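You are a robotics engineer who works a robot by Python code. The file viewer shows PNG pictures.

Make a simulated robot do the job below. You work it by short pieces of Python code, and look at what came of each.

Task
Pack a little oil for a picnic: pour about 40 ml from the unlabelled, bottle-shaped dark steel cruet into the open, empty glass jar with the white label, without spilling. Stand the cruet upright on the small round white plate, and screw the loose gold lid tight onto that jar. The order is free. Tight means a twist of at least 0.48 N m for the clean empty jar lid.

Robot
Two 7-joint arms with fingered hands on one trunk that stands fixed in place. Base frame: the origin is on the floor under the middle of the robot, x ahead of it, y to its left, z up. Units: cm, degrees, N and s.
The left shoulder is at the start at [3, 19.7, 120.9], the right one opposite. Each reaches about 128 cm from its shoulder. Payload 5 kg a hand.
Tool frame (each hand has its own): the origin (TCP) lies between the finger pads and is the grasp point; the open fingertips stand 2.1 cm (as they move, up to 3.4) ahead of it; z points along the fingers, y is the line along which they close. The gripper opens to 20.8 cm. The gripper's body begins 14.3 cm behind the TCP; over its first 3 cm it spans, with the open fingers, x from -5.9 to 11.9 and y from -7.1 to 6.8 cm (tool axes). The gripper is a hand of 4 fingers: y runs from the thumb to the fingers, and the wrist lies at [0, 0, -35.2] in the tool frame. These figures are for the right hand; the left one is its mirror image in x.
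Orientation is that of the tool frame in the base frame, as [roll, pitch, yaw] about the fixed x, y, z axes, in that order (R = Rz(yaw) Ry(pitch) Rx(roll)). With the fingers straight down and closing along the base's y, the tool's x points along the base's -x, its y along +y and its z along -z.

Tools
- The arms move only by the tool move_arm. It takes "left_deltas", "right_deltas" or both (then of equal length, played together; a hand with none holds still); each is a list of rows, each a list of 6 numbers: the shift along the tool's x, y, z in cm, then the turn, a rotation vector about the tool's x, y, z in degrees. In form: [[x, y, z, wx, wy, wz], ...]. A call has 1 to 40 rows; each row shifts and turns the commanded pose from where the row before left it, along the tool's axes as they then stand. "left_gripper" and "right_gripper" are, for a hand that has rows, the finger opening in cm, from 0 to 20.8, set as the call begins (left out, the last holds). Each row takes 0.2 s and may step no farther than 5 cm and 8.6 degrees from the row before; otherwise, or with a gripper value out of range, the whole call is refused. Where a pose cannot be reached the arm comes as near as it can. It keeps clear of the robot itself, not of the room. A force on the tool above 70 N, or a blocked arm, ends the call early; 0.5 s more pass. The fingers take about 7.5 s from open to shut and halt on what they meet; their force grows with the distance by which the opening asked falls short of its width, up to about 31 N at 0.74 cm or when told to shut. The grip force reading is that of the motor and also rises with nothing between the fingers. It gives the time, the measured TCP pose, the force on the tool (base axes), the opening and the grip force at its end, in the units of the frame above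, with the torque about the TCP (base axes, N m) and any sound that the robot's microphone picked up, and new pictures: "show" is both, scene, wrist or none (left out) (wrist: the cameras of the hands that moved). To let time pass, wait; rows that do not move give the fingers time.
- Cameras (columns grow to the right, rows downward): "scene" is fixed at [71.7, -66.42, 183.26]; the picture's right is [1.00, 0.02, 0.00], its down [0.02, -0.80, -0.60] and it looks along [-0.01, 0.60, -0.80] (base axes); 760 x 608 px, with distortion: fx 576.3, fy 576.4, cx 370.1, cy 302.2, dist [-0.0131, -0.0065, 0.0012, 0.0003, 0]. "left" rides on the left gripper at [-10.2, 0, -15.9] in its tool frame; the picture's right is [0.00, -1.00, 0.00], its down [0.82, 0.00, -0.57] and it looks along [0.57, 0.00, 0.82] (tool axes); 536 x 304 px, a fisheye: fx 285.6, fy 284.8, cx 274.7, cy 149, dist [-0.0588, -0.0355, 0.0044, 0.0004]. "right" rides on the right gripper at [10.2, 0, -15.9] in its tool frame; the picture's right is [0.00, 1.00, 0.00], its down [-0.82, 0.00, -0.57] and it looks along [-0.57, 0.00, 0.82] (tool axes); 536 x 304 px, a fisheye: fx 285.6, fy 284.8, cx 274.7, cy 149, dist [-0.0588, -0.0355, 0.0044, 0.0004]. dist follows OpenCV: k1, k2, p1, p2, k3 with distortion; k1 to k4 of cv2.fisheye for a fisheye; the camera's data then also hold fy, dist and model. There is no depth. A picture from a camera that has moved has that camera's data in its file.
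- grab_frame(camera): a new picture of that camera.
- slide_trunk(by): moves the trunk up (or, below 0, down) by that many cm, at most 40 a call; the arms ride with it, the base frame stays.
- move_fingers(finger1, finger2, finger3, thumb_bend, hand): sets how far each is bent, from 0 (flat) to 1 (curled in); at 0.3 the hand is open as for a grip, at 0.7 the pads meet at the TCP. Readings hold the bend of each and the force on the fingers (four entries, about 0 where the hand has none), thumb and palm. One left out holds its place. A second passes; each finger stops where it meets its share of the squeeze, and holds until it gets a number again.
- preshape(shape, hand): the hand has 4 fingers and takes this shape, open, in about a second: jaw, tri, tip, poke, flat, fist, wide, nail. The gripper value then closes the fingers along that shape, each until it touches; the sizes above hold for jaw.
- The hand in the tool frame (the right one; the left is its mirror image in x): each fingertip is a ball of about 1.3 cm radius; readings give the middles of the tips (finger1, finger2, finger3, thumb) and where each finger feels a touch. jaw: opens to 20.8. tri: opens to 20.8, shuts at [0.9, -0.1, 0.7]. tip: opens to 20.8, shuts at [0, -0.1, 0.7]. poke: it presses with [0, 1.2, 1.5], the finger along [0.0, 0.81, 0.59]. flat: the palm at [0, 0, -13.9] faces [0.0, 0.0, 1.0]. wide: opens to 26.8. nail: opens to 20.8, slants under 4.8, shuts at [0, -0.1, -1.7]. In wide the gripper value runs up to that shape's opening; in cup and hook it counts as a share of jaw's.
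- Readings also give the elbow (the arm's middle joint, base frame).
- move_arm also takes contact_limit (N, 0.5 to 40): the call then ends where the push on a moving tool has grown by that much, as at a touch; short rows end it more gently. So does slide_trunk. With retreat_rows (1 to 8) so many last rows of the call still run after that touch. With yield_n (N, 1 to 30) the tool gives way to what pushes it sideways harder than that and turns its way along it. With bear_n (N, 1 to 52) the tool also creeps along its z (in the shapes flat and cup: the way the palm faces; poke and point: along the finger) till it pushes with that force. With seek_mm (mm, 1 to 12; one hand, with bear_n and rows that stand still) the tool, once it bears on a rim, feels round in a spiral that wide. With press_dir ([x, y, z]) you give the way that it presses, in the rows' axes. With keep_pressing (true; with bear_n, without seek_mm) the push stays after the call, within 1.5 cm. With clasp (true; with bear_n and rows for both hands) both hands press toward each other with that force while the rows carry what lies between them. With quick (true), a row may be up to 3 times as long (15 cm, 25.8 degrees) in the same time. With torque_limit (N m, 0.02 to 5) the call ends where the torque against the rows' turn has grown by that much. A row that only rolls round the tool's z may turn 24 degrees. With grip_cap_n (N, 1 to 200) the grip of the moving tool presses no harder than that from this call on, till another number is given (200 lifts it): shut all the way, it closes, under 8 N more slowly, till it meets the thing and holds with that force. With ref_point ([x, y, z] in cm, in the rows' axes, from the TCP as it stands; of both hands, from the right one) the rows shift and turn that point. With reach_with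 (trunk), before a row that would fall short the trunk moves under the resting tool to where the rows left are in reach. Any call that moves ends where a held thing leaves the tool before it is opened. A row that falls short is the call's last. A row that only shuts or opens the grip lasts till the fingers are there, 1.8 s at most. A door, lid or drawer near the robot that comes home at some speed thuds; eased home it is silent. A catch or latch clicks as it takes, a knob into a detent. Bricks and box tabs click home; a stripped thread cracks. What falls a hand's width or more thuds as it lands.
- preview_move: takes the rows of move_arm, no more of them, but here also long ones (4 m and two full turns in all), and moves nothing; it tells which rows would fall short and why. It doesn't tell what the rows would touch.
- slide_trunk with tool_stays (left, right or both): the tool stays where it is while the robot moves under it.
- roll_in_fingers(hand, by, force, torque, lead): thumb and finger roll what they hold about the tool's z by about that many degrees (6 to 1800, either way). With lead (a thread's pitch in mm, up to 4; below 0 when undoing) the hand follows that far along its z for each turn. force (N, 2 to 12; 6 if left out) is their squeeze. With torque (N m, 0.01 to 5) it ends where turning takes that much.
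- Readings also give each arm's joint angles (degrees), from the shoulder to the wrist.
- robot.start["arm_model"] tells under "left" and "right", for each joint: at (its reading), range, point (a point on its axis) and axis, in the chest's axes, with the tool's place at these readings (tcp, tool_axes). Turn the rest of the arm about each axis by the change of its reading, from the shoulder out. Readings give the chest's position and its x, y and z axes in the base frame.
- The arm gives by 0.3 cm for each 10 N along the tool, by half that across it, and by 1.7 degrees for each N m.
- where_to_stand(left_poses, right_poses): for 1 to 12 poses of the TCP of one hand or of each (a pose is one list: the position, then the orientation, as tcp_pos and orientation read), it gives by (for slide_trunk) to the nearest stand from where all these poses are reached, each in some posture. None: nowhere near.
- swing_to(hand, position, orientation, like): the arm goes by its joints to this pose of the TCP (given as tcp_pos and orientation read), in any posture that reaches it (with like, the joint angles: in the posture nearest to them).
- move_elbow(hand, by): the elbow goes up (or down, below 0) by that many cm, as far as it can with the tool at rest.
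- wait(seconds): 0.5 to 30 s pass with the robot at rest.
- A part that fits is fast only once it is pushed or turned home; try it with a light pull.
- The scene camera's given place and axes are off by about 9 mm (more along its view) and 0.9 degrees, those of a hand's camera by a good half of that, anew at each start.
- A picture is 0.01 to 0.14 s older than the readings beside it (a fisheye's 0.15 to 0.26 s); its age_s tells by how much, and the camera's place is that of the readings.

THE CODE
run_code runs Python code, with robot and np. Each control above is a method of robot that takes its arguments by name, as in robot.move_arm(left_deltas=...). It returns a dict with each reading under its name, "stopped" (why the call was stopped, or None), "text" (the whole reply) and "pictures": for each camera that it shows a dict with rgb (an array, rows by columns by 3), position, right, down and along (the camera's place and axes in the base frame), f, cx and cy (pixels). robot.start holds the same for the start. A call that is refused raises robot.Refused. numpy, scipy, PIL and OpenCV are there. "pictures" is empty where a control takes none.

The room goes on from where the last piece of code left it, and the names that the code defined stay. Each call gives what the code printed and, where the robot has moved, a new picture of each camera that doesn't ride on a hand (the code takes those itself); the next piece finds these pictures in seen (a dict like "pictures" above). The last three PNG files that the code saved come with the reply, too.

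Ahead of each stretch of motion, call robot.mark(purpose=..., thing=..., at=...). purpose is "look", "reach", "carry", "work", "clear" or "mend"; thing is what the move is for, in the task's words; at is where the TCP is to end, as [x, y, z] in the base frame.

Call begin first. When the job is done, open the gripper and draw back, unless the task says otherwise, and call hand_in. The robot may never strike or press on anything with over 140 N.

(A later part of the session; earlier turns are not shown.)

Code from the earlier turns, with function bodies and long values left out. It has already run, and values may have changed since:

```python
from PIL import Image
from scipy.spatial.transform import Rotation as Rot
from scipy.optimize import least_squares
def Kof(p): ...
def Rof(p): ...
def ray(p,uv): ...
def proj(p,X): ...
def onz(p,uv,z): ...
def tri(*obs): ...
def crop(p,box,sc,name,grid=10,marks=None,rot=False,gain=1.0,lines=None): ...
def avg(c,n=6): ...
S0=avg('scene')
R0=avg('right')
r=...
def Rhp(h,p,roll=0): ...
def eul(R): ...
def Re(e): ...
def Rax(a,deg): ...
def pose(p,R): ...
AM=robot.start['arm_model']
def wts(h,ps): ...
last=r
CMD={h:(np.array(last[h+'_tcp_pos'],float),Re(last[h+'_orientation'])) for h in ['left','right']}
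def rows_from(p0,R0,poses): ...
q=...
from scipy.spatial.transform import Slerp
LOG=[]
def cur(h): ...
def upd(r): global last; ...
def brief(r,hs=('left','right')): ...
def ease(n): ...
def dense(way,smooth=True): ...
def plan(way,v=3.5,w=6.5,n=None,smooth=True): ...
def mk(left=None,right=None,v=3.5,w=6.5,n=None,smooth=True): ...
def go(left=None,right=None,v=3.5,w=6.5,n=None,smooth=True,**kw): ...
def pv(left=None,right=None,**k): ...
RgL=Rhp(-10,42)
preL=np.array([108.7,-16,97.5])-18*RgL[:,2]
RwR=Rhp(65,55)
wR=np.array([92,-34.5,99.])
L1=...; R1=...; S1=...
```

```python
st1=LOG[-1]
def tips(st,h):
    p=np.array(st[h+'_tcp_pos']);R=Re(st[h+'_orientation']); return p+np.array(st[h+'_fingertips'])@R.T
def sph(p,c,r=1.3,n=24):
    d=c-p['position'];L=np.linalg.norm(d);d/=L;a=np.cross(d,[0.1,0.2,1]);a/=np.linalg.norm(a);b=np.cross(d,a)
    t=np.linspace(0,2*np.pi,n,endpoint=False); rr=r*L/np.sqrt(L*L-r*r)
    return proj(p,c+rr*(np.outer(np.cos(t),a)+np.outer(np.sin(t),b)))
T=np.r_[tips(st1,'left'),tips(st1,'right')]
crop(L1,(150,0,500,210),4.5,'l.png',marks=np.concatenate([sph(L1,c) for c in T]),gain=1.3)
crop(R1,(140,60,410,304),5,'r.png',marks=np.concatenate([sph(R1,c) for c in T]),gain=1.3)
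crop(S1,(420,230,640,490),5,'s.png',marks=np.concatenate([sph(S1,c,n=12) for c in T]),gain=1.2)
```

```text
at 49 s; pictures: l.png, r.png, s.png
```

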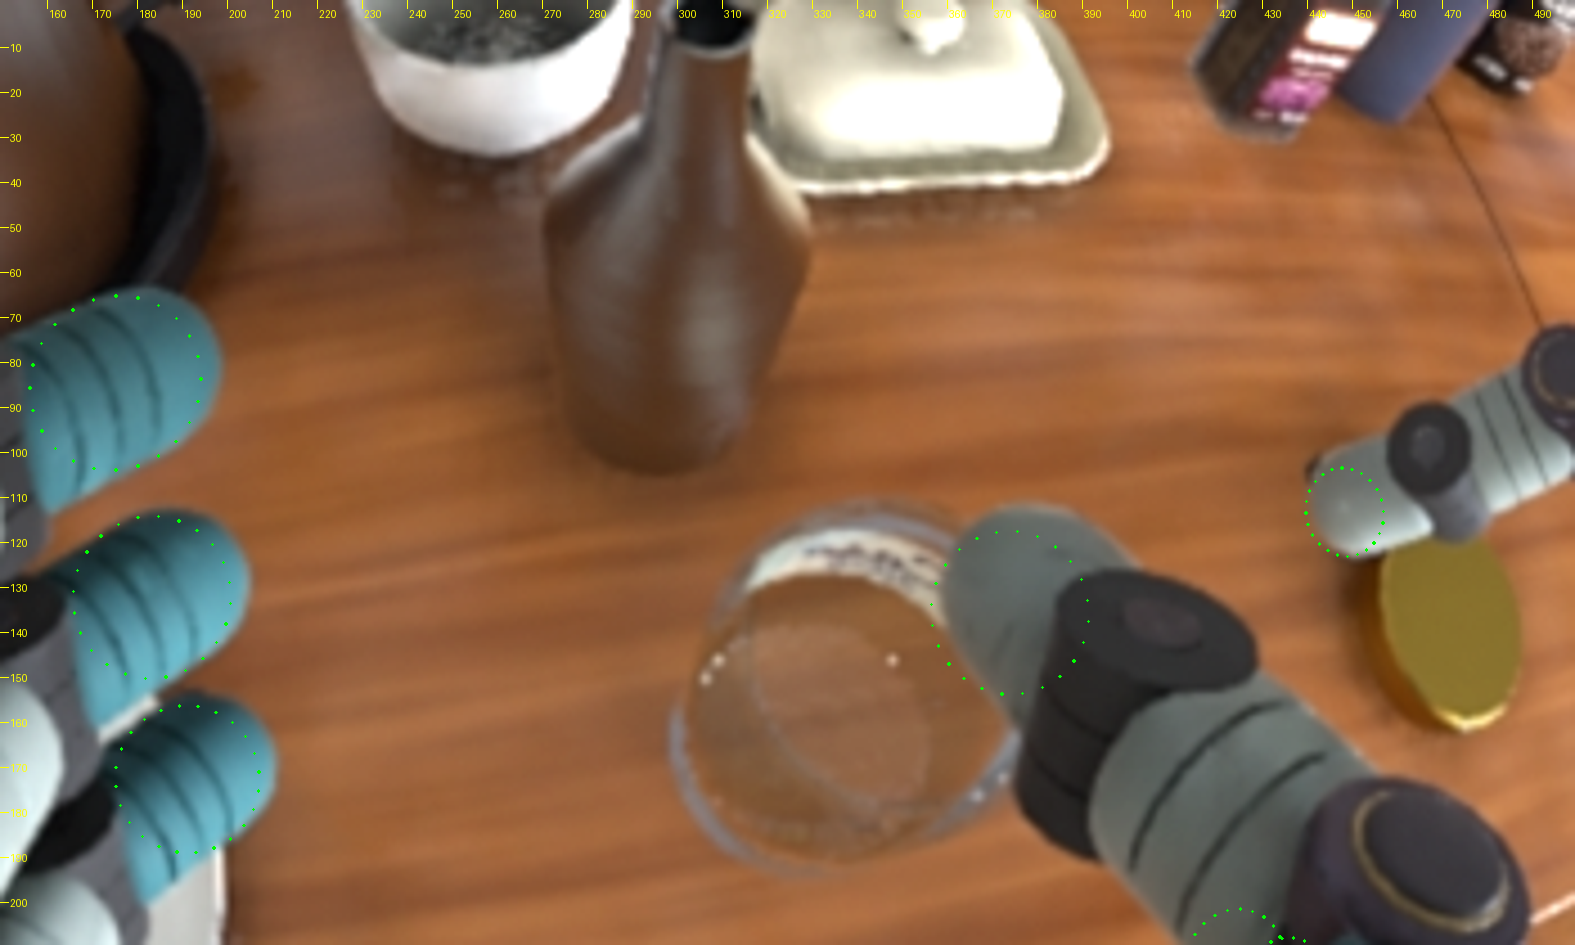

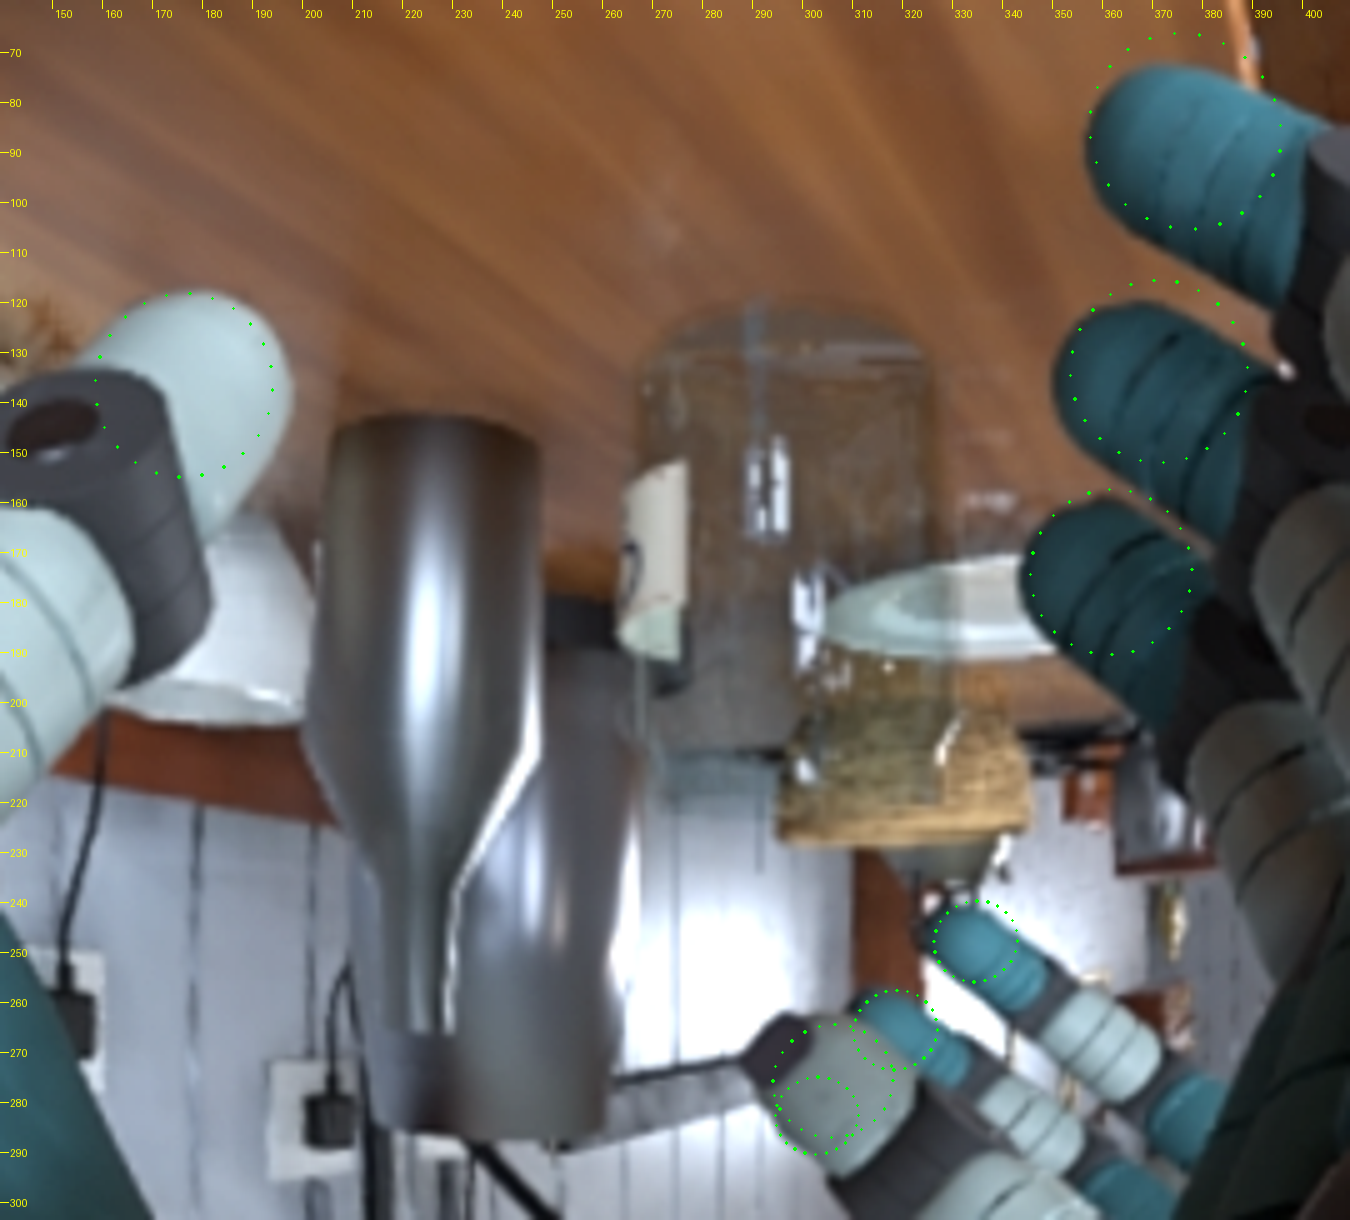

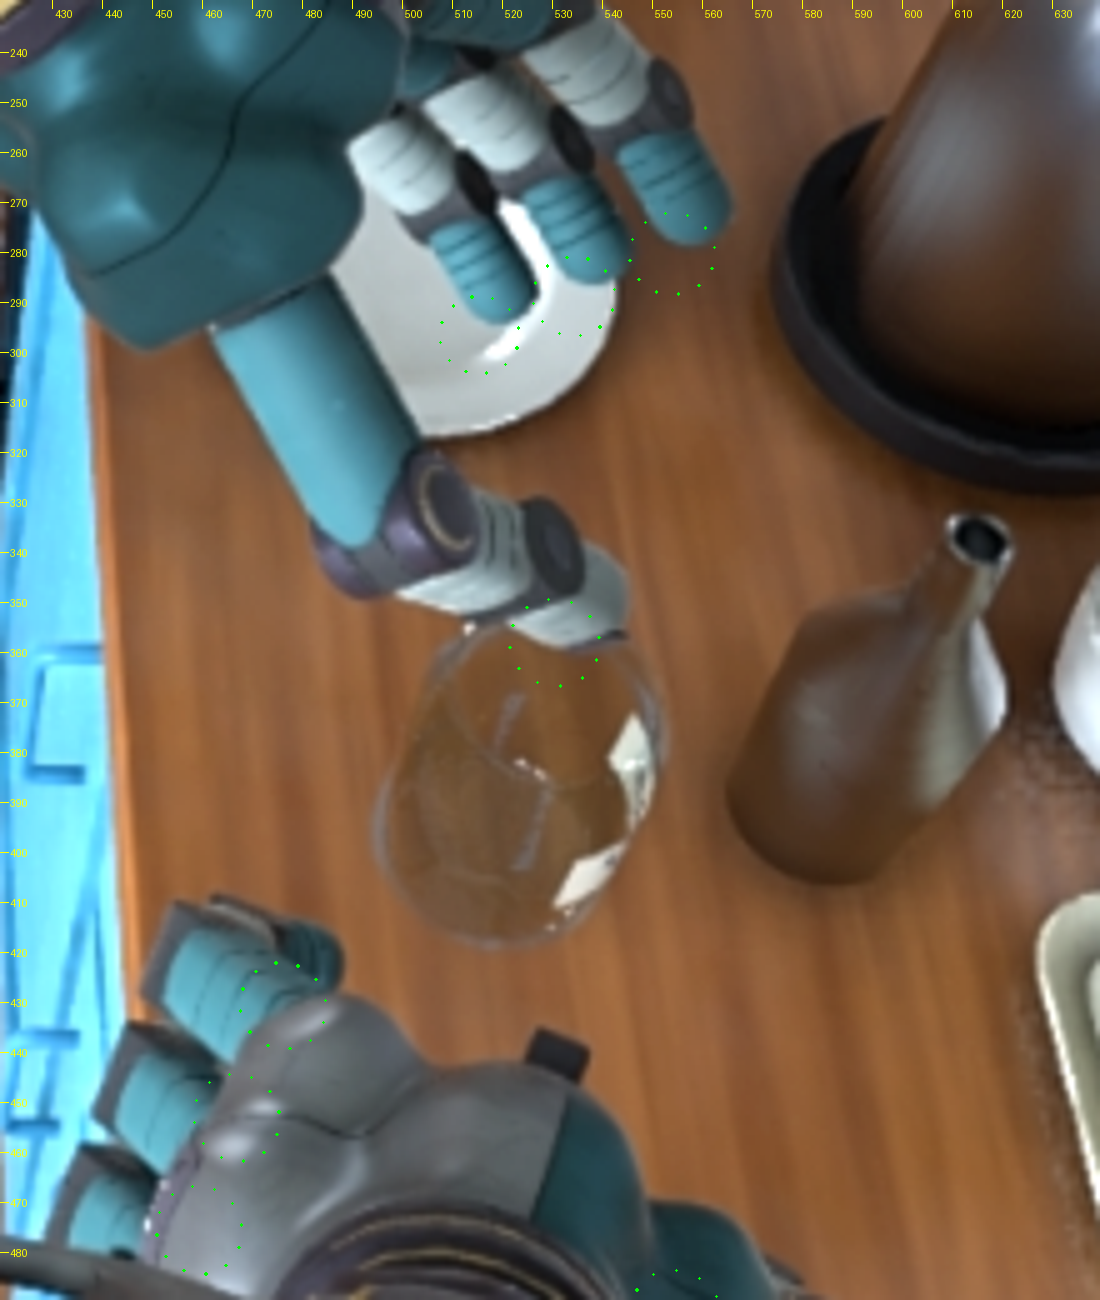

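```python
def c2p(pts,x0,y0,sc): return np.array(pts,float)/sc+[x0-.5,y0-.5]
def adj(p,d):
    R=Rof(p); q=dict(p); q['position']=p['position']+R@d[:3]; R2=R@Rot.from_rotvec(np.radians(d[3:6])).as_matrix()
    q['right'],q['down'],q['along']=R2.T; return q
def sd_prof(rho,h,prof):
    pr=np.array(prof,float); P_=np.stack([rho,h],-1); best=np.full(rho.shape,1e9)
    pts=np.r_[[[-5,pr[0,1]]],pr,[[-5,pr[-1,1]]]]
    for a,b in zip(pts[:-1],pts[1:]):
        e=b-a;t=np.clip(((P_-a)@e)/(e@e+1e-12),0,1); best=np.minimum(best,np.linalg.norm(P_-a-t[...,None]*e,axis=-1))
    ins=(h>pr[0,1])&(h<pr[-1,1])&(rho<np.interp(h,pr[:,1],pr[:,0]))
    return np.where(ins,-best,best)
def sil(p,uv,base,prof,ax=(0,0,1.)):
    ax=np.array(ax,float);d=ray(p,uv).reshape(-1,3);o=p['position']-base
    t0=(ax*prof[-1][1]/2-o)@d.T; 
    for span,m in [(14,141),(.25,26),(.02,11)]:
        t=t0[:,None]+np.linspace(-span,span,m)[None]
        X=o+d[:,None]*t[...,None]; h=X@ax; rho=np.linalg.norm(X-h[...,None]*ax,axis=-1)
        s=sd_prof(rho,h,prof); i=s.argmin(1); t0=t[np.arange(len(d)),i]
    return s.min(1)/t0*p['f']
def rings(p,base,prof,ax=(0,0,1.),n=36):
    ax=np.array(ax,float);a=np.cross(ax,[.3,1,.1]);a/=np.linalg.norm(a);b=np.cross(ax,a);t=np.linspace(0,2*np.pi,n,endpoint=False)
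    return np.concatenate([proj(p,base+h*ax+r*(np.outer(np.cos(t),a)+np.outer(np.sin(t),b))) for r,h in prof])
a=crop(S0,(500,510,580,590),8,'s.png',gain=1.3);b=crop(S0,(450,242,550,322),8,'s.png',gain=1.0)
im=Image.new('RGB',(1440,640));im.paste(a,(0,0));im.paste(b,(640,0));im.save('s.png')
R1=avg('right',16)
crop(R1,(250,110,350,235),9,'r.png',gain=1.7)
```

```text
at 49 s; pictures: s.png, r.png
```

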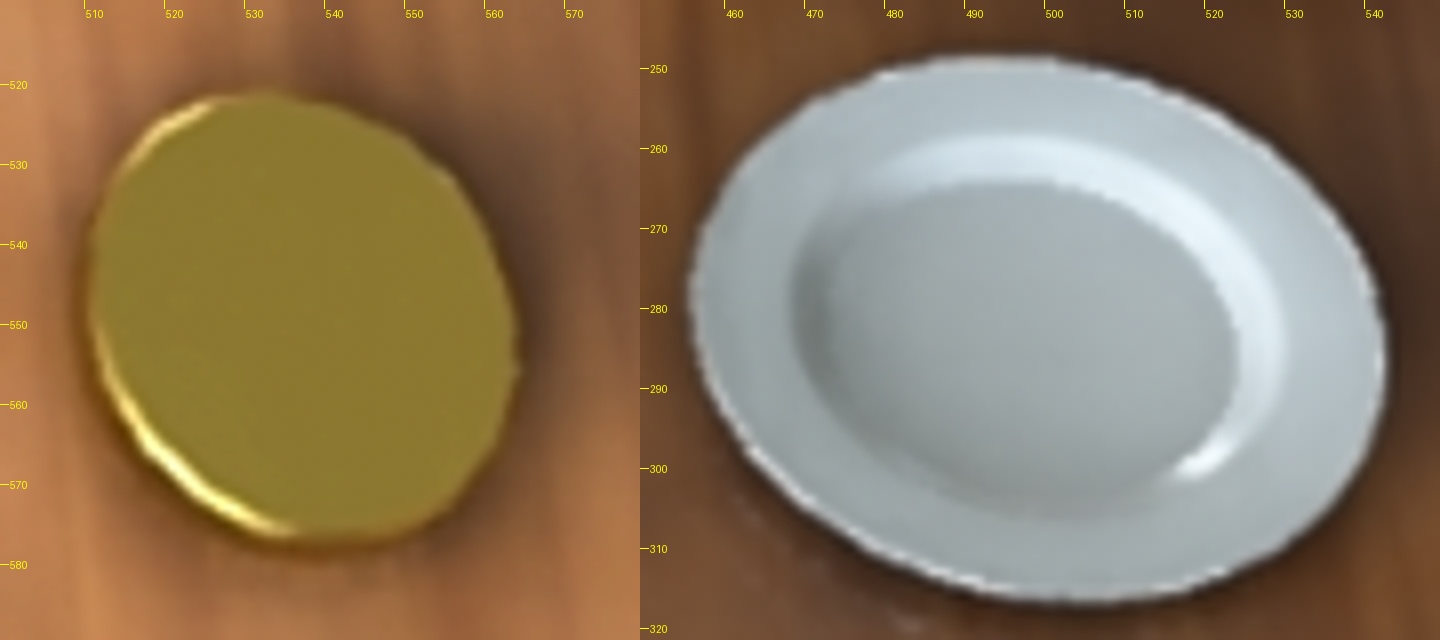

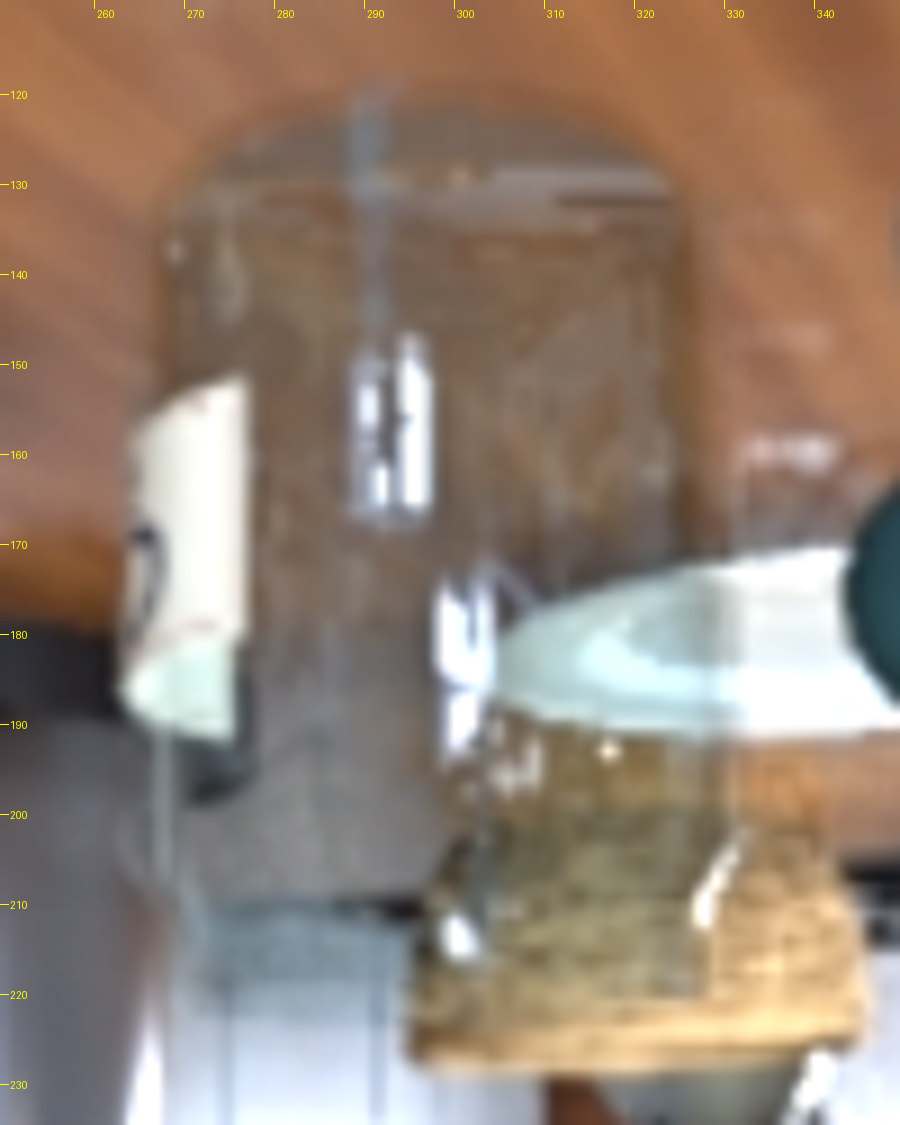

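```python
cR=lambda q:c2p(q,140,60,5); cL=lambda q:c2p(q,150,0,4.5); cS=lambda q:c2p(q,480,320,7); cF=lambda q:c2p(q,0,0,2.5); cR0=lambda q:c2p(q,180,195,5)
pts=[]
for i,o,s in [(0,(3.8,-1.5),1.5),(1,(3.5,-1.3),1.5),(2,(3.3,-2.3),1.5),(3,(5.5,-2.8),2),(7,(2.5,-1.2),1.5)]: pts.append(('L',L1,T[i],proj(L1,T[i])+o,s))
for i,o,s in [(4,(-.8,6),1.5),(5,(-3,4),1.5),(6,(-1.5,2.5),1.5),(7,(1,2.5),2),(2,(-.5,1),1.2),(1,(-1,.5),1.2),(3,(1.5,1),2)]: pts.append(('R',R1,T[i],proj(R1,T[i])+o,s))
for i,uv,s in [(0,(557.5,270.3),1),(1,(538.1,278.3),1),(2,(519.3,286.5),1),(3,(535,349),1.5),(6,(480,422),1.5)]: pts.append(('S',S1,T[i],np.array(uv),s))
OBS={'cruet':[('R',R1,cR([(329,445),(322,540),(313,630),(303,715),(540,450),(543,550),(545,650),(544,750),(515,815),(480,885),(460,940),(456,1020),(380,910),(378,960),(325,780),(350,832),(420,1035),(440,415),(390,418),(490,420)]),.7),
 ('L',L1,cL([(543,215),(552,310),(562,400),(660,474),(610,462),(710,461),(752,405),(780,330),(808,255),(785,175),(590,150),(750,90),(648,80)]),.7),
 ('S',S0,cS([(950,88),(995,130),(905,105),(600,460),(650,340),(700,235),(745,608),(650,575),(800,595),(870,520),(940,440),(988,375),(780,198)]),.6),
 ('R',R0,cR0([(580,497),(564,480),(596,480)]),.8)],
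 'jar':[('R',R1,c2p([(150,230),(143,380),(697,230),(715,450),(732,650),(420,78),(250,115),(620,125),(707,970),(300,1020),(190,970)],250,110,9),1),
 ('L',L1,cL([(670,730),(700,835),(820,878),(950,835),(790,525),(870,499)]),1),
 ('S',S0,cS([(103,525),(140,640),(280,700),(400,655),(517,400),(460,265),(330,217),(200,275),(150,400)]),.8)],
 'lid':[('L',L1,cL([(1465,730),(1510,695),(1521,630),(1502,555),(1356,620),(1390,700)]),.8),('R',R1,cF([(245,30),(300,90),(390,115),(480,92),(532,20)]),1),
 ('S',S0,c2p([(260,90),(410,135),(500,260),(518,370),(440,520),(320,562),(150,490),(73,300),(150,130)],500,510,8),.6)]}
PL=[('S',S0,c2p(np.array([(688,290),(760,135),(1000,55),(1250,130),(1385,350),(1300,535),(1080,603),(830,525)])-[640,0],450,242,8),.5),
    ('R',R0,cR0([(816,185),(900,244),(1020,202),(1076,125),(1000,69),(880,101)]),.7),('L',L1,cF([(500,490),(485,570),(440,625)]),1),('R',R1,cR([(826,622),(900,575),(1010,552),(980,660)]),1)]
names=dict(zc=91,cx=108,cy=-17,rb=3,rs=3.1,h1=9.5,rn=1.1,h2=14,H=17,jx=96,jy=-18.5,jr=3.9,jn=3.4,jH=11,lx=95.5,ly=-44,lr=3.9,lh=1.3,px=95.5,py=6,pr=8.5,ph=1.8)
def unpack(x): return {k:x[6*i:6*i+6] for i,k in enumerate('SLR')},dict(zip(names,x[18:]))
def shapes(g): return {'cruet':(np.array([g['cx'],g['cy'],g['zc']]),[(g['rb']-.15,0),(g['rb'],.15),(g['rs'],g['h1']),(g['rn'],g['h2']),(g['rn'],g['H'])]),
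  'jar':(np.array([g['jx'],g['jy'],g['zc']]),[(g['jr']-.2,0),(g['jr'],.2),(g['jr'],g['jH']-2),(g['jn'],g['jH']-1.2),(g['jn'],g['jH'])]),
  'lid':(np.array([g['lx'],g['ly'],g['zc']]),[(g['lr'],0),(g['lr'],g['lh']-.1),(g['lr']-.1,g['lh'])])}
EXTRA=[]
def res(x):
    D,g=unpack(x);o=[x[:3]/[.5,.5,.9],x[3:6]/.6,x[6:9]/.35,x[9:12]/.35,x[12:15]/.35,x[15:18]/.35]
    for c,p,X,uv,s in pts:o.append((proj(adj(p,D[c]),X)-uv)/s)
    sh=shapes(g)
    for k,L in OBS.items():
        for c,p,uv,s in L:o.append(sil(adj(p,D[c]),uv,*sh[k])/s)
    for c,p,uv,s in PL:o.append(sil(adj(p,D[c]),uv,np.array([g['px'],g['py'],g['zc']+g['ph']-.3]),[(g['pr'],0),(g['pr'],.3)])/s)
    m=onz(adj(L1,D['L']),cL([(712,58),(675,46),(748,49)]),g['zc']+g['H']);o.append((np.hypot(m[:,0]-g['cx'],m[:,1]-g['cy'])-g['rn'])/.08)
    for f in EXTRA:o.append(f(D,g))
    return np.concatenate(o)
sol=least_squares(res,np.r_[np.zeros(18),list(names.values())],loss='soft_l1',diff_step=None,max_nfev=40)
D,g=unpack(sol.x);sdv=np.sqrt(np.diag(np.linalg.inv(sol.jac.T@sol.jac)))
print({k:v.round(2) for k,v in D.items()});print({k:(round(v,2),round(s,2)) for (k,v),s in zip(g.items(),sdv[18:])});print(np.sqrt(np.mean(sol.fun**2)),sol.fun.round(1))
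sh=shapes(g)
crop(R1,(180,110,350,280),7,'r.png',gain=1.5,marks=np.r_[rings(adj(R1,D['R']),*sh['cruet']),rings(adj(R1,D['R']),*sh['jar'])])
crop(L1,(250,0,500,210),5,'l.png',gain=1.3,marks=np.concatenate([rings(adj(L1,D['L']),*sh[k]) for k in sh]))
```

```text
{'S': array([-0.17,  0.36,  0.46, -0.65, -0.18,  0.26]), 'L': array([-0.21,  0.05,  0.26, -0.23, -0.36,  0.11]), 'R': array([-0.03, -0.26, -0.52,  0.01,  0.01, -0.  ])}
{'zc': (np.float64(91.8), np.float64(0.11)), 'cx': (np.float64(107.42), np.float64(0.07)), 'cy': (np.float64(-18.18), np.float64(0.08)), 'rb': (np.float64(3.11), np.float64(0.06)), 'rs': (np.float64(3.41), np.float64(0.06)), 'h1': (np.float64(8.81), np.float64(0.19)), 'rn': (np.float64(1.06), np.float64(0.03)), 'h2': (np.float64(13.81), np.float64(0.24)), 'H': (np.float64(17.09), np.float64(0.1)), 'jx': (np.float64(95.59), np.float64(0.02)), 'jy': (np.float64(-20.16), np.float64(0.1)), 'jr': (np.float64(3.88), np.float64(0.04)), 'jn': (np.float64(3.29), np.float64(0.07)), 'jH': (np.float64(11.13), np.float64(0.13)), 'lx': (np.float64(95.11), np.float64(0.11)), 'ly': (np.float64(-45.04), np.float64(0.14)), 'lr': (np.float64(3.94), np.float64(0.04)), 'lh': (np.float64(1.67), np.float64(0.13)), 'px': (np.float64(95.12), np.float64(0.11)), 'py': (np.float64(5.17), np.float64(0.14)), 'pr': (np.float64(8.57), np.float64(0.06)), 'ph': (np.float64(1.42), np.float64(0.16))}
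0.6246761031504936 [-0.3  0.7  0.5 -1.1 -0.3  0.4 -0.6  0.1  0.7 -0.7 -1.   0.3 -0.1 -0.7
 -1.5  0.   0.  -0.  -0.3 -0.8 -0.1 -0.4  0.1  0.7  0.1  0.3  0.8 -0.4
 -0.8 -0.4  0.7 -0.1 -0.1  0.1  0.8  0.7 -0.1 -0.5  0.5 -0.2 -0.9 -0.5
  0.4  0.2 -0.1  0.9 -0.4  0.7 -0.4 -0.2 -0.1 -0.2  1.6  0.4  0.3  0.9
  0.3  0.2  0.4 -0.2  0.8  0.9  0.6 -0.4 -0.2  1.1 -0.7 -1.4  0.   0.
 -0.4  0.8  0.1 -1.  -0.9  0.2  0.1 -0.2 -1.2 -2.  -1.4  0.3 -0.2  0.3
  0.2  0.  -0.8 -0.1 -0.2  0.3  0.7  0.1  0.8 -0.4 -0.7  0.3  1.7 -0.5
 -1.3 -0.4 -0.3 -0.4  0.2 -1.4 -1.1 -0.5 -0.2 -0.7 -1.9  0.3 -0.1 -0.4
 -0.2  1.1  0.5  0.9 -0.5  0.3  0.4  0.7 -0.3  0.7  1.1 -0.3 -0.6  0.7
 -0.4  0.3 -0.1  0.1  1.7  0.3 -0.4 -0.4 -0.7  0.4 -0.  -0.2  0.1  0.8
 -0.3 -0.4  0.4 -0.1  0.1 -0.6  0.3  0.2 -0.  -0.3  0.2 -0.6  0.  -0.
 -0.3  0.1 -0.6 -0.6  0.4  0.5  0.5  0.2  0.1 -0.5 -0.7 -0.5  0.5  0.4
  0.  -0.4  0.1]
at 49 s; pictures: r.png, l.png
```

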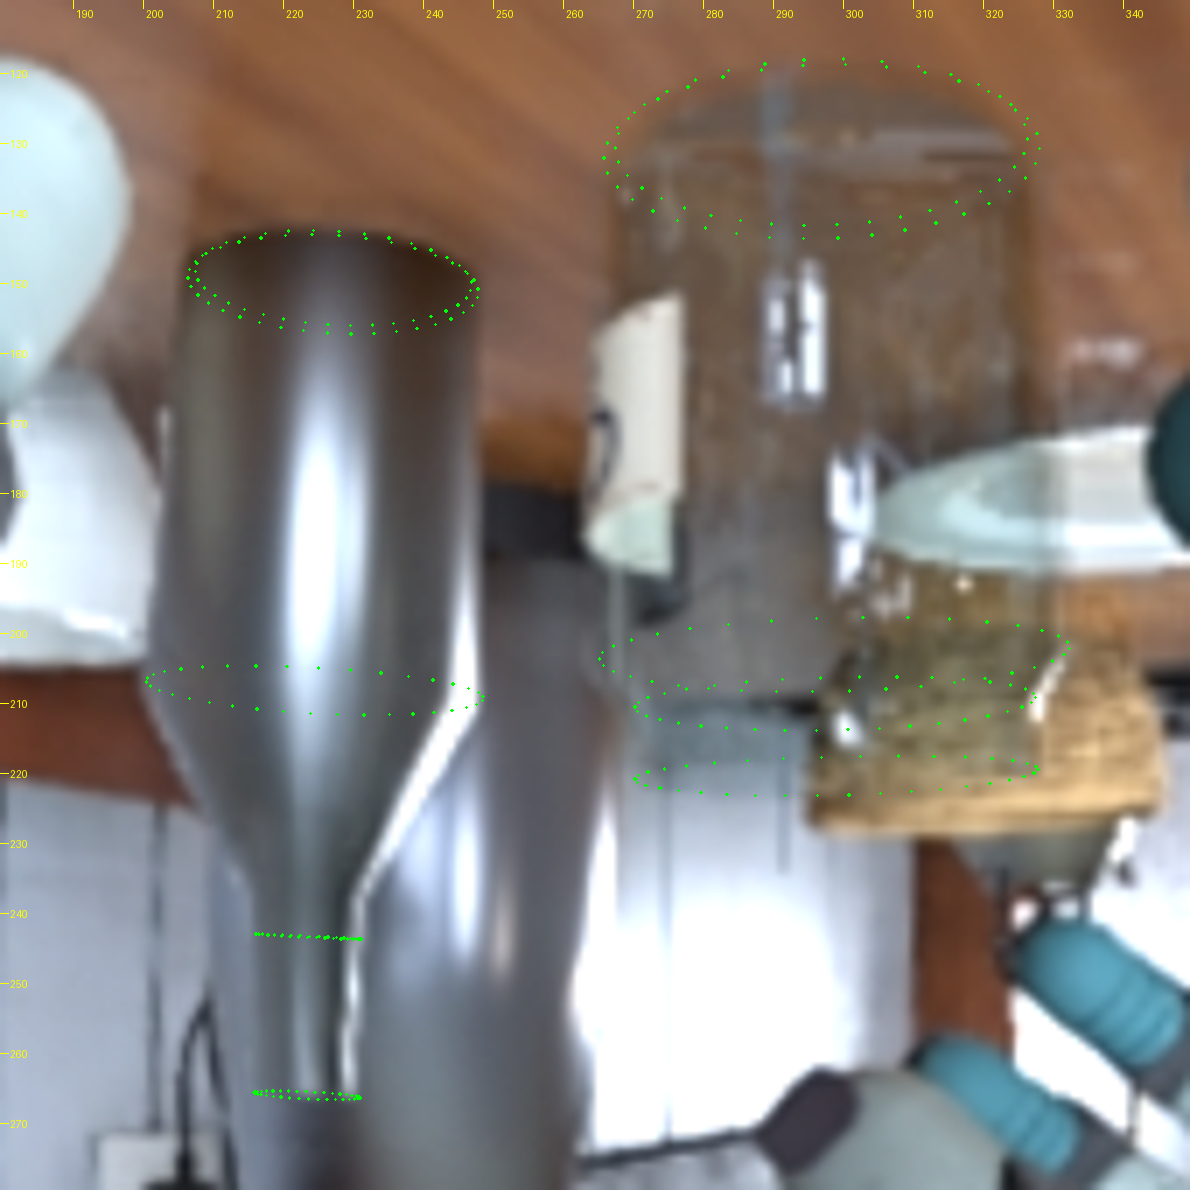

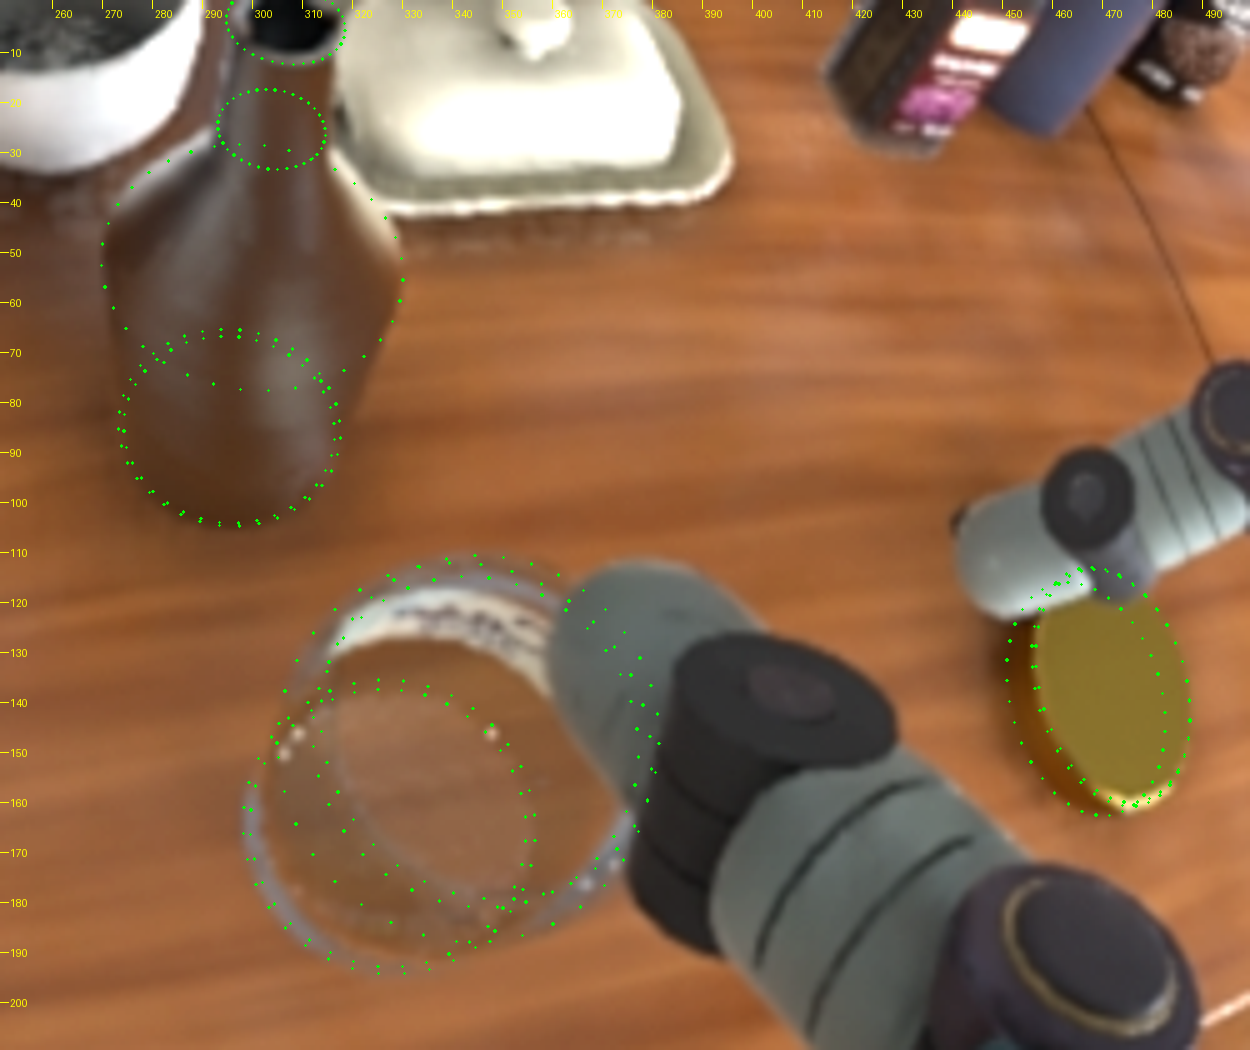

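```python
def toolplane(p,st,h,uv,x):
    P0=np.array(st[h+'_tcp_pos']);R=Re(st[h+'_orientation']);o=R.T@(p['position']-P0);d=R.T@ray(p,uv);return (o+d*(x-o[0])/d[0]).round(1)
La=adj(L1,D['L']);Ra=adj(R1,D['R']);Sa=adj(S1,D['S'])
for nm,uv,x in [('f dist',(335,208),-5.1),('f mid',(195,330),-5.2),('t dist',(1018,345),-1.7),('t mid',(1165,475),-1.9)]: print(nm,toolplane(La,st1,'left',cF(uv),x))
for nm,uv,x in [('f dist',(1050,235),5.1),('f mid',(1188,358),5.2),('t dist',(375,366),1.7),('t mid',(230,495),1.9)]: print(nm,toolplane(Ra,st1,'right',cF(uv),x))
Ra0=adj(R0,D['R'])
for nm,uv,x in [('f dist',(915,203),5.1),('f mid',(962,293),5.2),('t dist',(210,292),1.7),('t mid',(190,392),1.9)]: print('open',nm,toolplane(Ra0,robot.start,'right',c2p(uv,0,0,2),x))
print('thumb base',toolplane(Sa,st1,'left',(473,290),0),'cam',toolplane(Sa,st1,'left',(522,212),-10.2))
print('kettle base',onz(Sa,(623,288),94),onz(Sa,(574,285),94),'top',onz(Sa,(667,208),114),onz(Sa,(667,208),117),'ram',onz(Sa,(665,357),98),onz(Sa,(638,354),98))
crop(S1,(380,150,600,370),5,'s.png',gain=1.3)
```

```text
f dist [-5.1  8.3 -2.1]
f mid [-5.2  8.8 -7.5]
t dist [-1.7 -7.5 -2.6]
t mid [-1.9 -9.1 -7.6]
f dist [ 5.1  8.3 -2.3]
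f mid [ 5.2  9.  -7.6]
t dist [ 1.7 -7.7 -2.6]
t mid [ 1.9 -9.5 -7.6]
open f dist [ 5.1 10.9 -3.1]
open f mid [ 5.2  9.1 -8. ]
open t dist [  1.7 -11.2  -2.7]
open t mid [ 1.9 -9.2 -7.6]
thumb base [  0.   -5.3 -13.7] cam [-10.2   1.3 -16.7]
kettle base [118.81323503   3.12813822  94.        ] [109.40323141   3.69353344  94.        ] top [119.6959877    4.70512367 114.        ] [117.59178697   1.59739345 117.        ] ram [120.30808544 -14.82137401  98.        ] [115.83577222 -14.30454461  98.        ]
at 49 s; pictures: s.png
```

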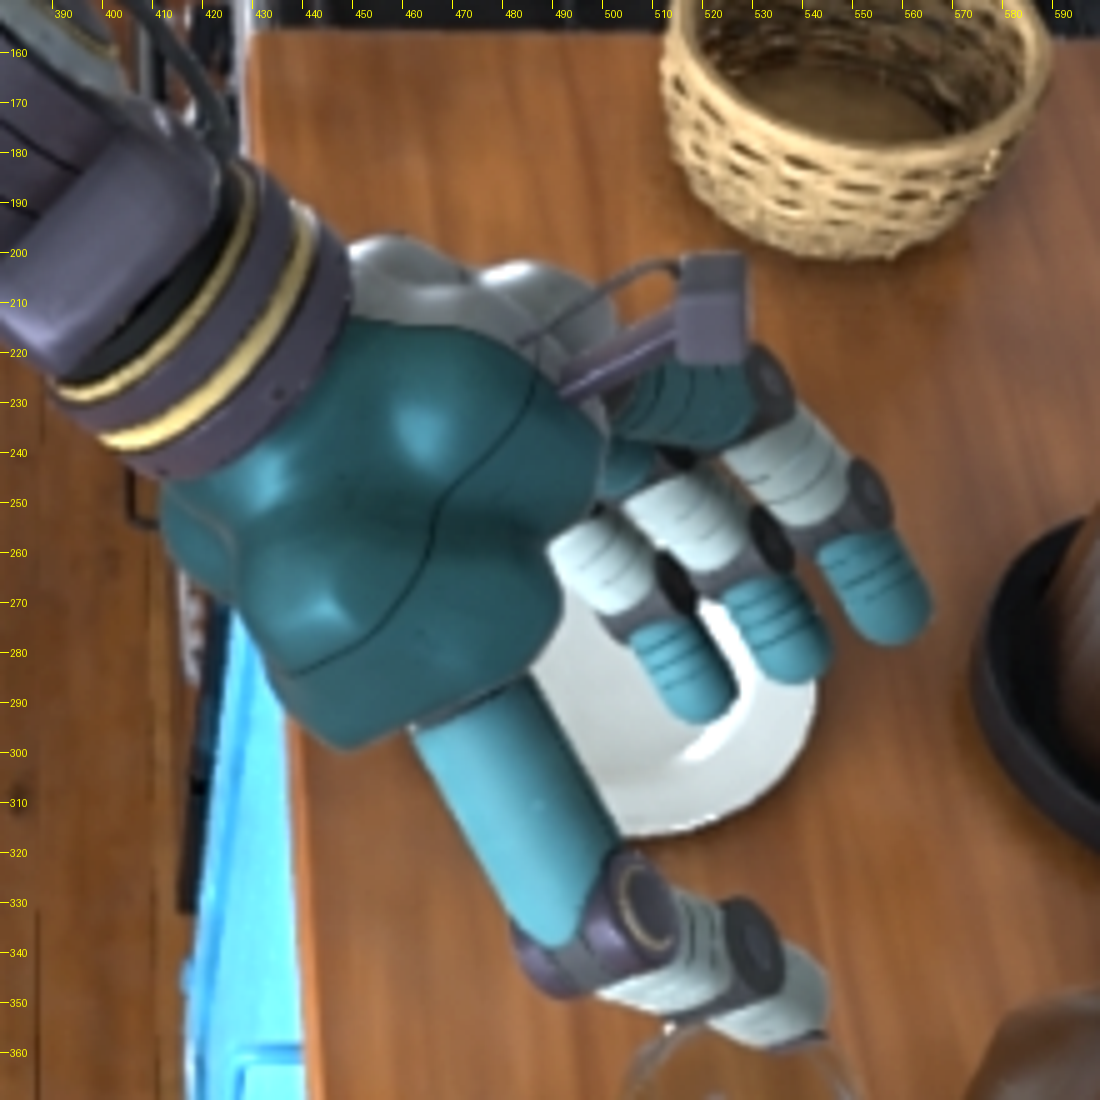

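```python
def hand_sph(h,gap,skip=()):
    sg=1 if h=='right' else -1; o=[]
    def seg(a,b,r0,r1,n=5):
        for s in np.linspace(0,1,n): o.append(list(np.array(a)*(1-s)+np.array(b)*s)+[r0*(1-s)+r1*s])
    yd=8.3+(gap-11)*.27;ym=9-max(0,11-gap)*.07;zd=-2.2-(gap-11)*.1;zm=-7.6+max(0,11-gap)*.12
    for i,x in enumerate([3.7*sg,0,-3.7*sg]):
        if i in skip: continue
        seg([x,gap/2+1.3,.85],[x,yd,zd],1.3,1.6);seg([x,yd,zd],[x,ym,zm],1.6,1.8);seg([x,ym,zm],[x,5,-14],1.8,1.8,6)
    seg([0,-gap/2-1.5,.6],[0,-yd+.6,zd-.4],1.55,1.9);seg([0,-yd+.6,zd-.4],[0,-ym-.3,zm],1.9,2.2);seg([0,-ym-.3,zm],[0,-5.3,-14],2.2,2,6)
    for z in [-15.4,-17.5,-20.5]:
        for x in np.linspace(-4.8,4.8,9):
            for y in np.linspace(-5.8,5.6,9):
                if z==-15.4 or abs(x)>4.7 or abs(y)>5.5:o.append([x,y,z,1.5])
    seg([0,0,-22],[0,0,-35],5,6,6);seg([5*sg,0,-18],[10.4*sg,0,-16.5],.7,.7);o.append([10.6*sg,0,-16.7,1.9])
    return np.array(o)
def world(S,p,R): return np.c_[p+S[:,:3]@R.T,S[:,3]]
def clr(W,base,prof):
    X=W[:,:3]-base; return sd_prof(np.hypot(X[:,0],X[:,1]),X[:,2],prof)-W[:,3]
zc=g['zc']
KET=(np.array([118.8,3.2,zc]),[(9.5,0),(9.5,2.5),(8,2.6),(7.5,12),(5.5,24)]);RAM=(np.array([120.3,-14.8,zc]),[(4.5,0),(5,7)])
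Cb=sh['cruet'][0]
SHL=np.array([3,19.7,120.9]);SHR=np.array([3,-19.7,120.9])
for hh in [6,6.7,7.5]:
  for p in [40,44,48,52]:
    out=[]
    for hd in [-20,-10,0,5,10]:
        R=Rhp(hd,p);P0=Cb+[0,0,hh]-R@[0,-.1,.7]
        W=world(hand_sph('left',6.6),P0,R);c=clr(W,*sh['jar'])
        out.append((hd,round(float(c[:64].min()),1),round(float(c[64:].min()),1),round(float(np.linalg.norm(P0-35.2*R[:,2]-SHL)),1)))
    print(hh,p,out)
```

```text
6 40 [(-20, -1.1, 0.8, 83.6), (-10, 0.0, 0.2, 84.1), (0, 1.2, 0.1, 85.7), (5, 1.5, 0.1, 86.9), (10, 0.7, 0.0, 88.3)]
6 44 [(-20, -0.5, 1.4, 85.3), (-10, 0.7, 1.1, 85.8), (0, 1.9, 1.1, 87.2), (5, 2.0, 1.1, 88.3), (10, 1.0, 1.1, 89.6)]
6 48 [(-20, 0.1, 2.2, 87.1), (-10, 1.3, 2.1, 87.6), (0, 2.6, 2.1, 88.9), (5, 2.4, 2.1, 89.9), (10, 1.6, 2.1, 91.1)]
6 52 [(-20, 0.7, 3.1, 89.1), (-10, 2.0, 3.1, 89.5), (0, 3.3, 3.1, 90.7), (5, 2.9, 3.1, 91.6), (10, 2.2, 3.1, 92.7)]
6.7 40 [(-20, -0.5, 1.3, 83.6), (-10, 0.6, 0.9, 84.1), (0, 1.8, 0.8, 85.7), (5, 1.9, 0.7, 86.9), (10, 1.0, 0.7, 88.3)]
6.7 44 [(-20, 0.1, 2.0, 85.3), (-10, 1.3, 1.8, 85.8), (0, 2.5, 1.8, 87.2), (5, 2.3, 1.8, 88.3), (10, 1.5, 1.8, 89.6)]
6.7 48 [(-20, 0.7, 2.9, 87.2), (-10, 1.9, 2.8, 87.6), (0, 3.1, 2.8, 88.9), (5, 2.8, 2.8, 89.9), (10, 2.0, 2.8, 91.1)]
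6.7 52 [(-20, 1.3, 3.8, 89.2), (-10, 2.5, 3.8, 89.6), (0, 3.7, 3.8, 90.8), (5, 3.4, 3.8, 91.7), (10, 2.5, 3.8, 92.7)]
7.5 40 [(-20, 0.2, 2.0, 83.6), (-10, 1.3, 1.7, 84.1), (0, 2.5, 1.6, 85.7), (5, 2.3, 1.5, 86.9), (10, 1.4, 1.5, 88.3)]
7.5 44 [(-20, 0.8, 2.8, 85.3), (-10, 1.9, 2.6, 85.8), (0, 3.0, 2.6, 87.3), (5, 2.8, 2.6, 88.3), (10, 2.0, 2.6, 89.6)]
7.5 48 [(-20, 1.3, 3.7, 87.2), (-10, 2.5, 3.6, 87.6), (0, 3.6, 3.6, 89.0), (5, 3.3, 3.6, 90.0), (10, 2.5, 3.6, 91.1)]
7.5 52 [(-20, 1.7, 4.6, 89.2), (-10, 3.0, 4.6, 89.6), (0, 4.3, 4.6, 90.8), (5, 3.8, 4.6, 91.7), (10, 3.1, 4.6, 92.8)]
at 49 s; pictures: none, as the robot has not moved
```

```python
hh=6.5;Rg=Rhp(0,44);Pg=Cb+[0,0,hh]-Rg@[0,-.1,.7]
u_t=Rg.T@[0,0,1.];base_t=Rg.T@(Cb-Pg)
Jb=sh['jar'][0];Jtop=Jb+[0,0,g['jH']]
def dirv(a): return np.array([np.cos(np.radians(a)),np.sin(np.radians(a)),0])
def pour_pose(th,a,beta,hl=2.2,back=.6):
    d=dirv(a)
    Rup=Rot.align_vectors([[0,0,1.]],[Rg@u_t])[0].as_matrix()@Rg
    R=Rax(np.cross([0,0,1],d),th)@Rax([0,0,1],a-beta)@Rup
    u=R@u_t;low=d*np.cos(np.radians(th))-np.array([0,0,1])*np.sin(np.radians(th))
    lip=Jtop+[0,0,hl]-back*d
    return lip-g['rn']*low-R@(base_t+g['H']*u_t),R
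def cruet_pts(P0,R):
    u=R@u_t;b=P0+R@base_t;a=np.cross(u,[.3,1,.1]);a/=np.linalg.norm(a);c=np.cross(u,a);t=np.linspace(0,2*np.pi,24,endpoint=False);pr=np.array(sh['cruet'][1])
    X=np.concatenate([b+h*u+np.interp(h,pr[:,1],pr[:,0])*(np.outer(np.cos(t),a)+np.outer(np.sin(t),c)) for h in np.linspace(0,g['H'],35)])
    return np.c_[X,np.zeros(len(X))]
WR=world(hand_sph('right',11),*cur('right'))
def ss(A,B): return float((np.linalg.norm(A[:,None,:3]-B[None,:,:3],axis=-1)-A[:,None,3]-B[None,:,3]).min())
HL=hand_sph('left',6.6)
for a in [-100,-120,-140,-160]:
  for beta in [-80,-65,-50]:
    o=[]
    for th in [65,80,95]:
        P0,R=pour_pose(th,a,beta);W=world(HL,P0,R);C=cruet_pts(P0,R);wr=P0-35.2*R[:,2]
        o.append([clr(W,*sh['jar']).min(),clr(C,*sh['jar']).min(),clr(np.r_[W,C],*KET).min(),clr(np.r_[W,C],*RAM).min(),ss(W,WR),-np.linalg.norm(wr-SHL)])
        if th==80:w80=wr
    print(a,beta,np.min(o,0).round(1),w80.round(0))
```

```text
-100 -80 [  0.8   0.8  10.5  15.3   2.  -82.5] [ 68. -28. 113.]
-100 -65 [  2.3   0.8  10.5  14.2   2.8 -84. ] [ 71. -27. 119.]
-100 -50 [  3.5   0.8  10.5  13.2   3.6 -87.3] [ 74. -27. 125.]
-120 -80 [  0.8   0.8   7.7  10.6   2.2 -75.6] [ 67. -18. 113.]
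-120 -65 [  2.3   0.8   7.7  10.6   2.8 -77. ] [ 70. -18. 119.]
-120 -50 [  3.5   0.8   7.7  10.6   3.4 -80.9] [ 73. -19. 125.]
-140 -80 [  0.8   0.8   7.5   5.5   4.8 -73.8] [ 70.  -9. 113.]
-140 -65 [  2.3   0.8   7.5   5.5   5.  -76.8] [ 72. -10. 119.]
-140 -50 [  3.5   0.8   7.5   5.5   5.1 -81.4] [ 75. -12. 125.]
-160 -80 [  0.8   0.8   8.9   3.3   8.  -77.1] [ 75.  -1. 113.]
-160 -65 [  2.3   0.8   8.9   3.3   8.1 -80.4] [ 77.  -2. 119.]
-160 -50 [  3.5   0.8   8.9   3.3   7.9 -84.7] [ 79.  -5. 125.]
at 49 s; pictures: none, as the robot has not moved
```

```python
A_,B_=-150,-58
app=[(Pg-9*Rg[:,2]+[0,0,.5],Rg),(Pg,Rg)]
H11=hand_sph('left',11)
print('approach',[(round(clr(world(H11,*q),*sh['jar']).min(),1),round(clr(world(H11,*q),*sh['cruet']).min(),1),round(ss(world(H11,*q),WR),1)) for q in plan([cur('left')]+app,v=2)])
way=[(Pg+[0,0,7],Rg),pour_pose(50,A_,B_,hl=6)]
for q in plan([(Pg,Rg)]+way,v=2,w=5):
    W=world(HL,*q);C=cruet_pts(*q)
    print(q[0].round(1),round(np.degrees(np.arccos((q[1]@u_t)[2].clip(-1,1)))),np.round([clr(W,*sh['jar']).min(),clr(C,*sh['jar']).min(),clr(np.r_[W,C],*KET).min(),clr(np.r_[W,C],*RAM).min(),ss(W,WR),C[:,2].min()-zc],1))
Rpl=Rhp(0,44);Ppl=np.array([g['px'],g['py'],zc+.6])-Rpl@base_t
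chain=app+way+[pour_pose(t,A_,B_) for t in [70,85,100]]+[way[1],(Ppl+[0,0,12],Rpl),(Ppl,Rpl)]
print(robot.preview_move(left_deltas=rows_from(*cur('left'),chain))['text'])
```

```text
approach [(np.float64(4.7), np.float64(10.1), 9.3), (np.float64(4.2), np.float64(9.5), 8.9), (np.float64(3.3), np.float64(8.6), 8.4), (np.float64(2.4), np.float64(7.4), 8.3), (np.float64(2.4), np.float64(6.3), 7.7), (np.float64(2.8), np.float64(5.2), 6.7), (np.float64(2.9), np.float64(4.0), 6.4), (np.float64(3.1), np.float64(2.9), 6.2), (np.float64(3.4), np.float64(2.3), 6.2), (np.float64(2.7), np.float64(2.1), 6.1), (np.float64(1.9), np.float64(2.0), 6.1), (np.float64(1.6), np.float64(2.0), 6.1)]
[106.9 -18.1  99.2] 0 [2.  4.7 8.5 4.5 6.3 0.4]
[106.9 -18.1 100.2] 0 [3.  4.8 8.6 5.  6.9 1.4]
[106.9 -18.1 101.9] 0 [4.7 4.8 8.8 5.1 7.8 3.1]
[106.9 -18.1 103.8] 0 [5.7 4.9 9.1 5.1 8.8 5.1]
[106.8 -18.  105.4] 1 [6.2 4.9 9.3 5.2 9.7 6.6]
[106.7 -17.9 105.6] 4 [5.6 4.9 9.4 5.2 9.9 6.7]
[106.5 -17.8 105.5] 6 [4.7 4.8 9.5 5.2 9.9 6.5]
[106.4 -17.6 105.4] 9 [ 3.8  4.7  9.6  5.2 10.1  6.3]
[106.2 -17.5 105.3] 11 [ 3.   4.7  9.6  5.2 10.4  6.1]
[106.  -17.3 105.2] 14 [2.1 4.6 9.4 5.2 9.7 5.9]
[105.9 -17.2 105.1] 17 [1.3 4.6 9.1 5.2 9.1 5.7]
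[105.7 -17.1 105. ] 19 [0.5 4.5 8.8 5.2 8.6 5.6]
[105.5 -16.9 104.9] 22 [-0.3  4.3  8.5  5.2  8.3  5.5]
[105.4 -16.8 104.8] 24 [-0.8  4.1  8.3  5.2  8.1  5.3]
[105.2 -16.7 104.7] 27 [-1.2  3.8  8.1  5.1  8.1  5.2]
[105.  -16.5 104.6] 29 [-1.6  3.6  8.   5.1  8.3  5.1]
[104.8 -16.4 104.4] 32 [-1.8  3.3  8.   5.1  8.7  5. ]
[104.7 -16.3 104.3] 34 [-2.1  3.1  8.   5.1  9.1  5. ]
[104.5 -16.1 104.2] 36 [-2.4  2.8  8.1  5.1  9.7  4.9]
[104.3 -16.  104.1] 39 [-1.8  2.6  8.2  5.1 10.4  4.9]
[104.2 -15.8 104. ] 41 [-1.1  2.4  8.4  5.1 11.2  4.8]
[104.  -15.7 103.9] 43 [-0.8  2.2  8.7  5.1 12.   4.8]
[103.8 -15.6 103.8] 45 [-0.2  2.   9.   5.1 12.9  4.7]
[103.7 -15.4 103.7] 47 [ 0.4  1.8  9.4  5.2 13.7  4.7]
[103.5 -15.3 103.6] 49 [ 1.   1.7  9.6  5.2 14.5  4.7]
[103.4 -15.2 103.5] 50 [ 1.3  1.5  9.6  5.3 14.7  4.7]
[103.4 -15.2 103.5] 50 [ 1.4  1.5  9.6  5.3 14.7  4.7]
every row is in reach
left fingertips at the last pose, as now bent (base frame): [[98.0, 12.0, 101.3], [95.4, 12.0, 98.7], [92.8, 12.0, 96.0], [95.1, -1.7, 98.9]]
at 49 s; pictures: scene
```

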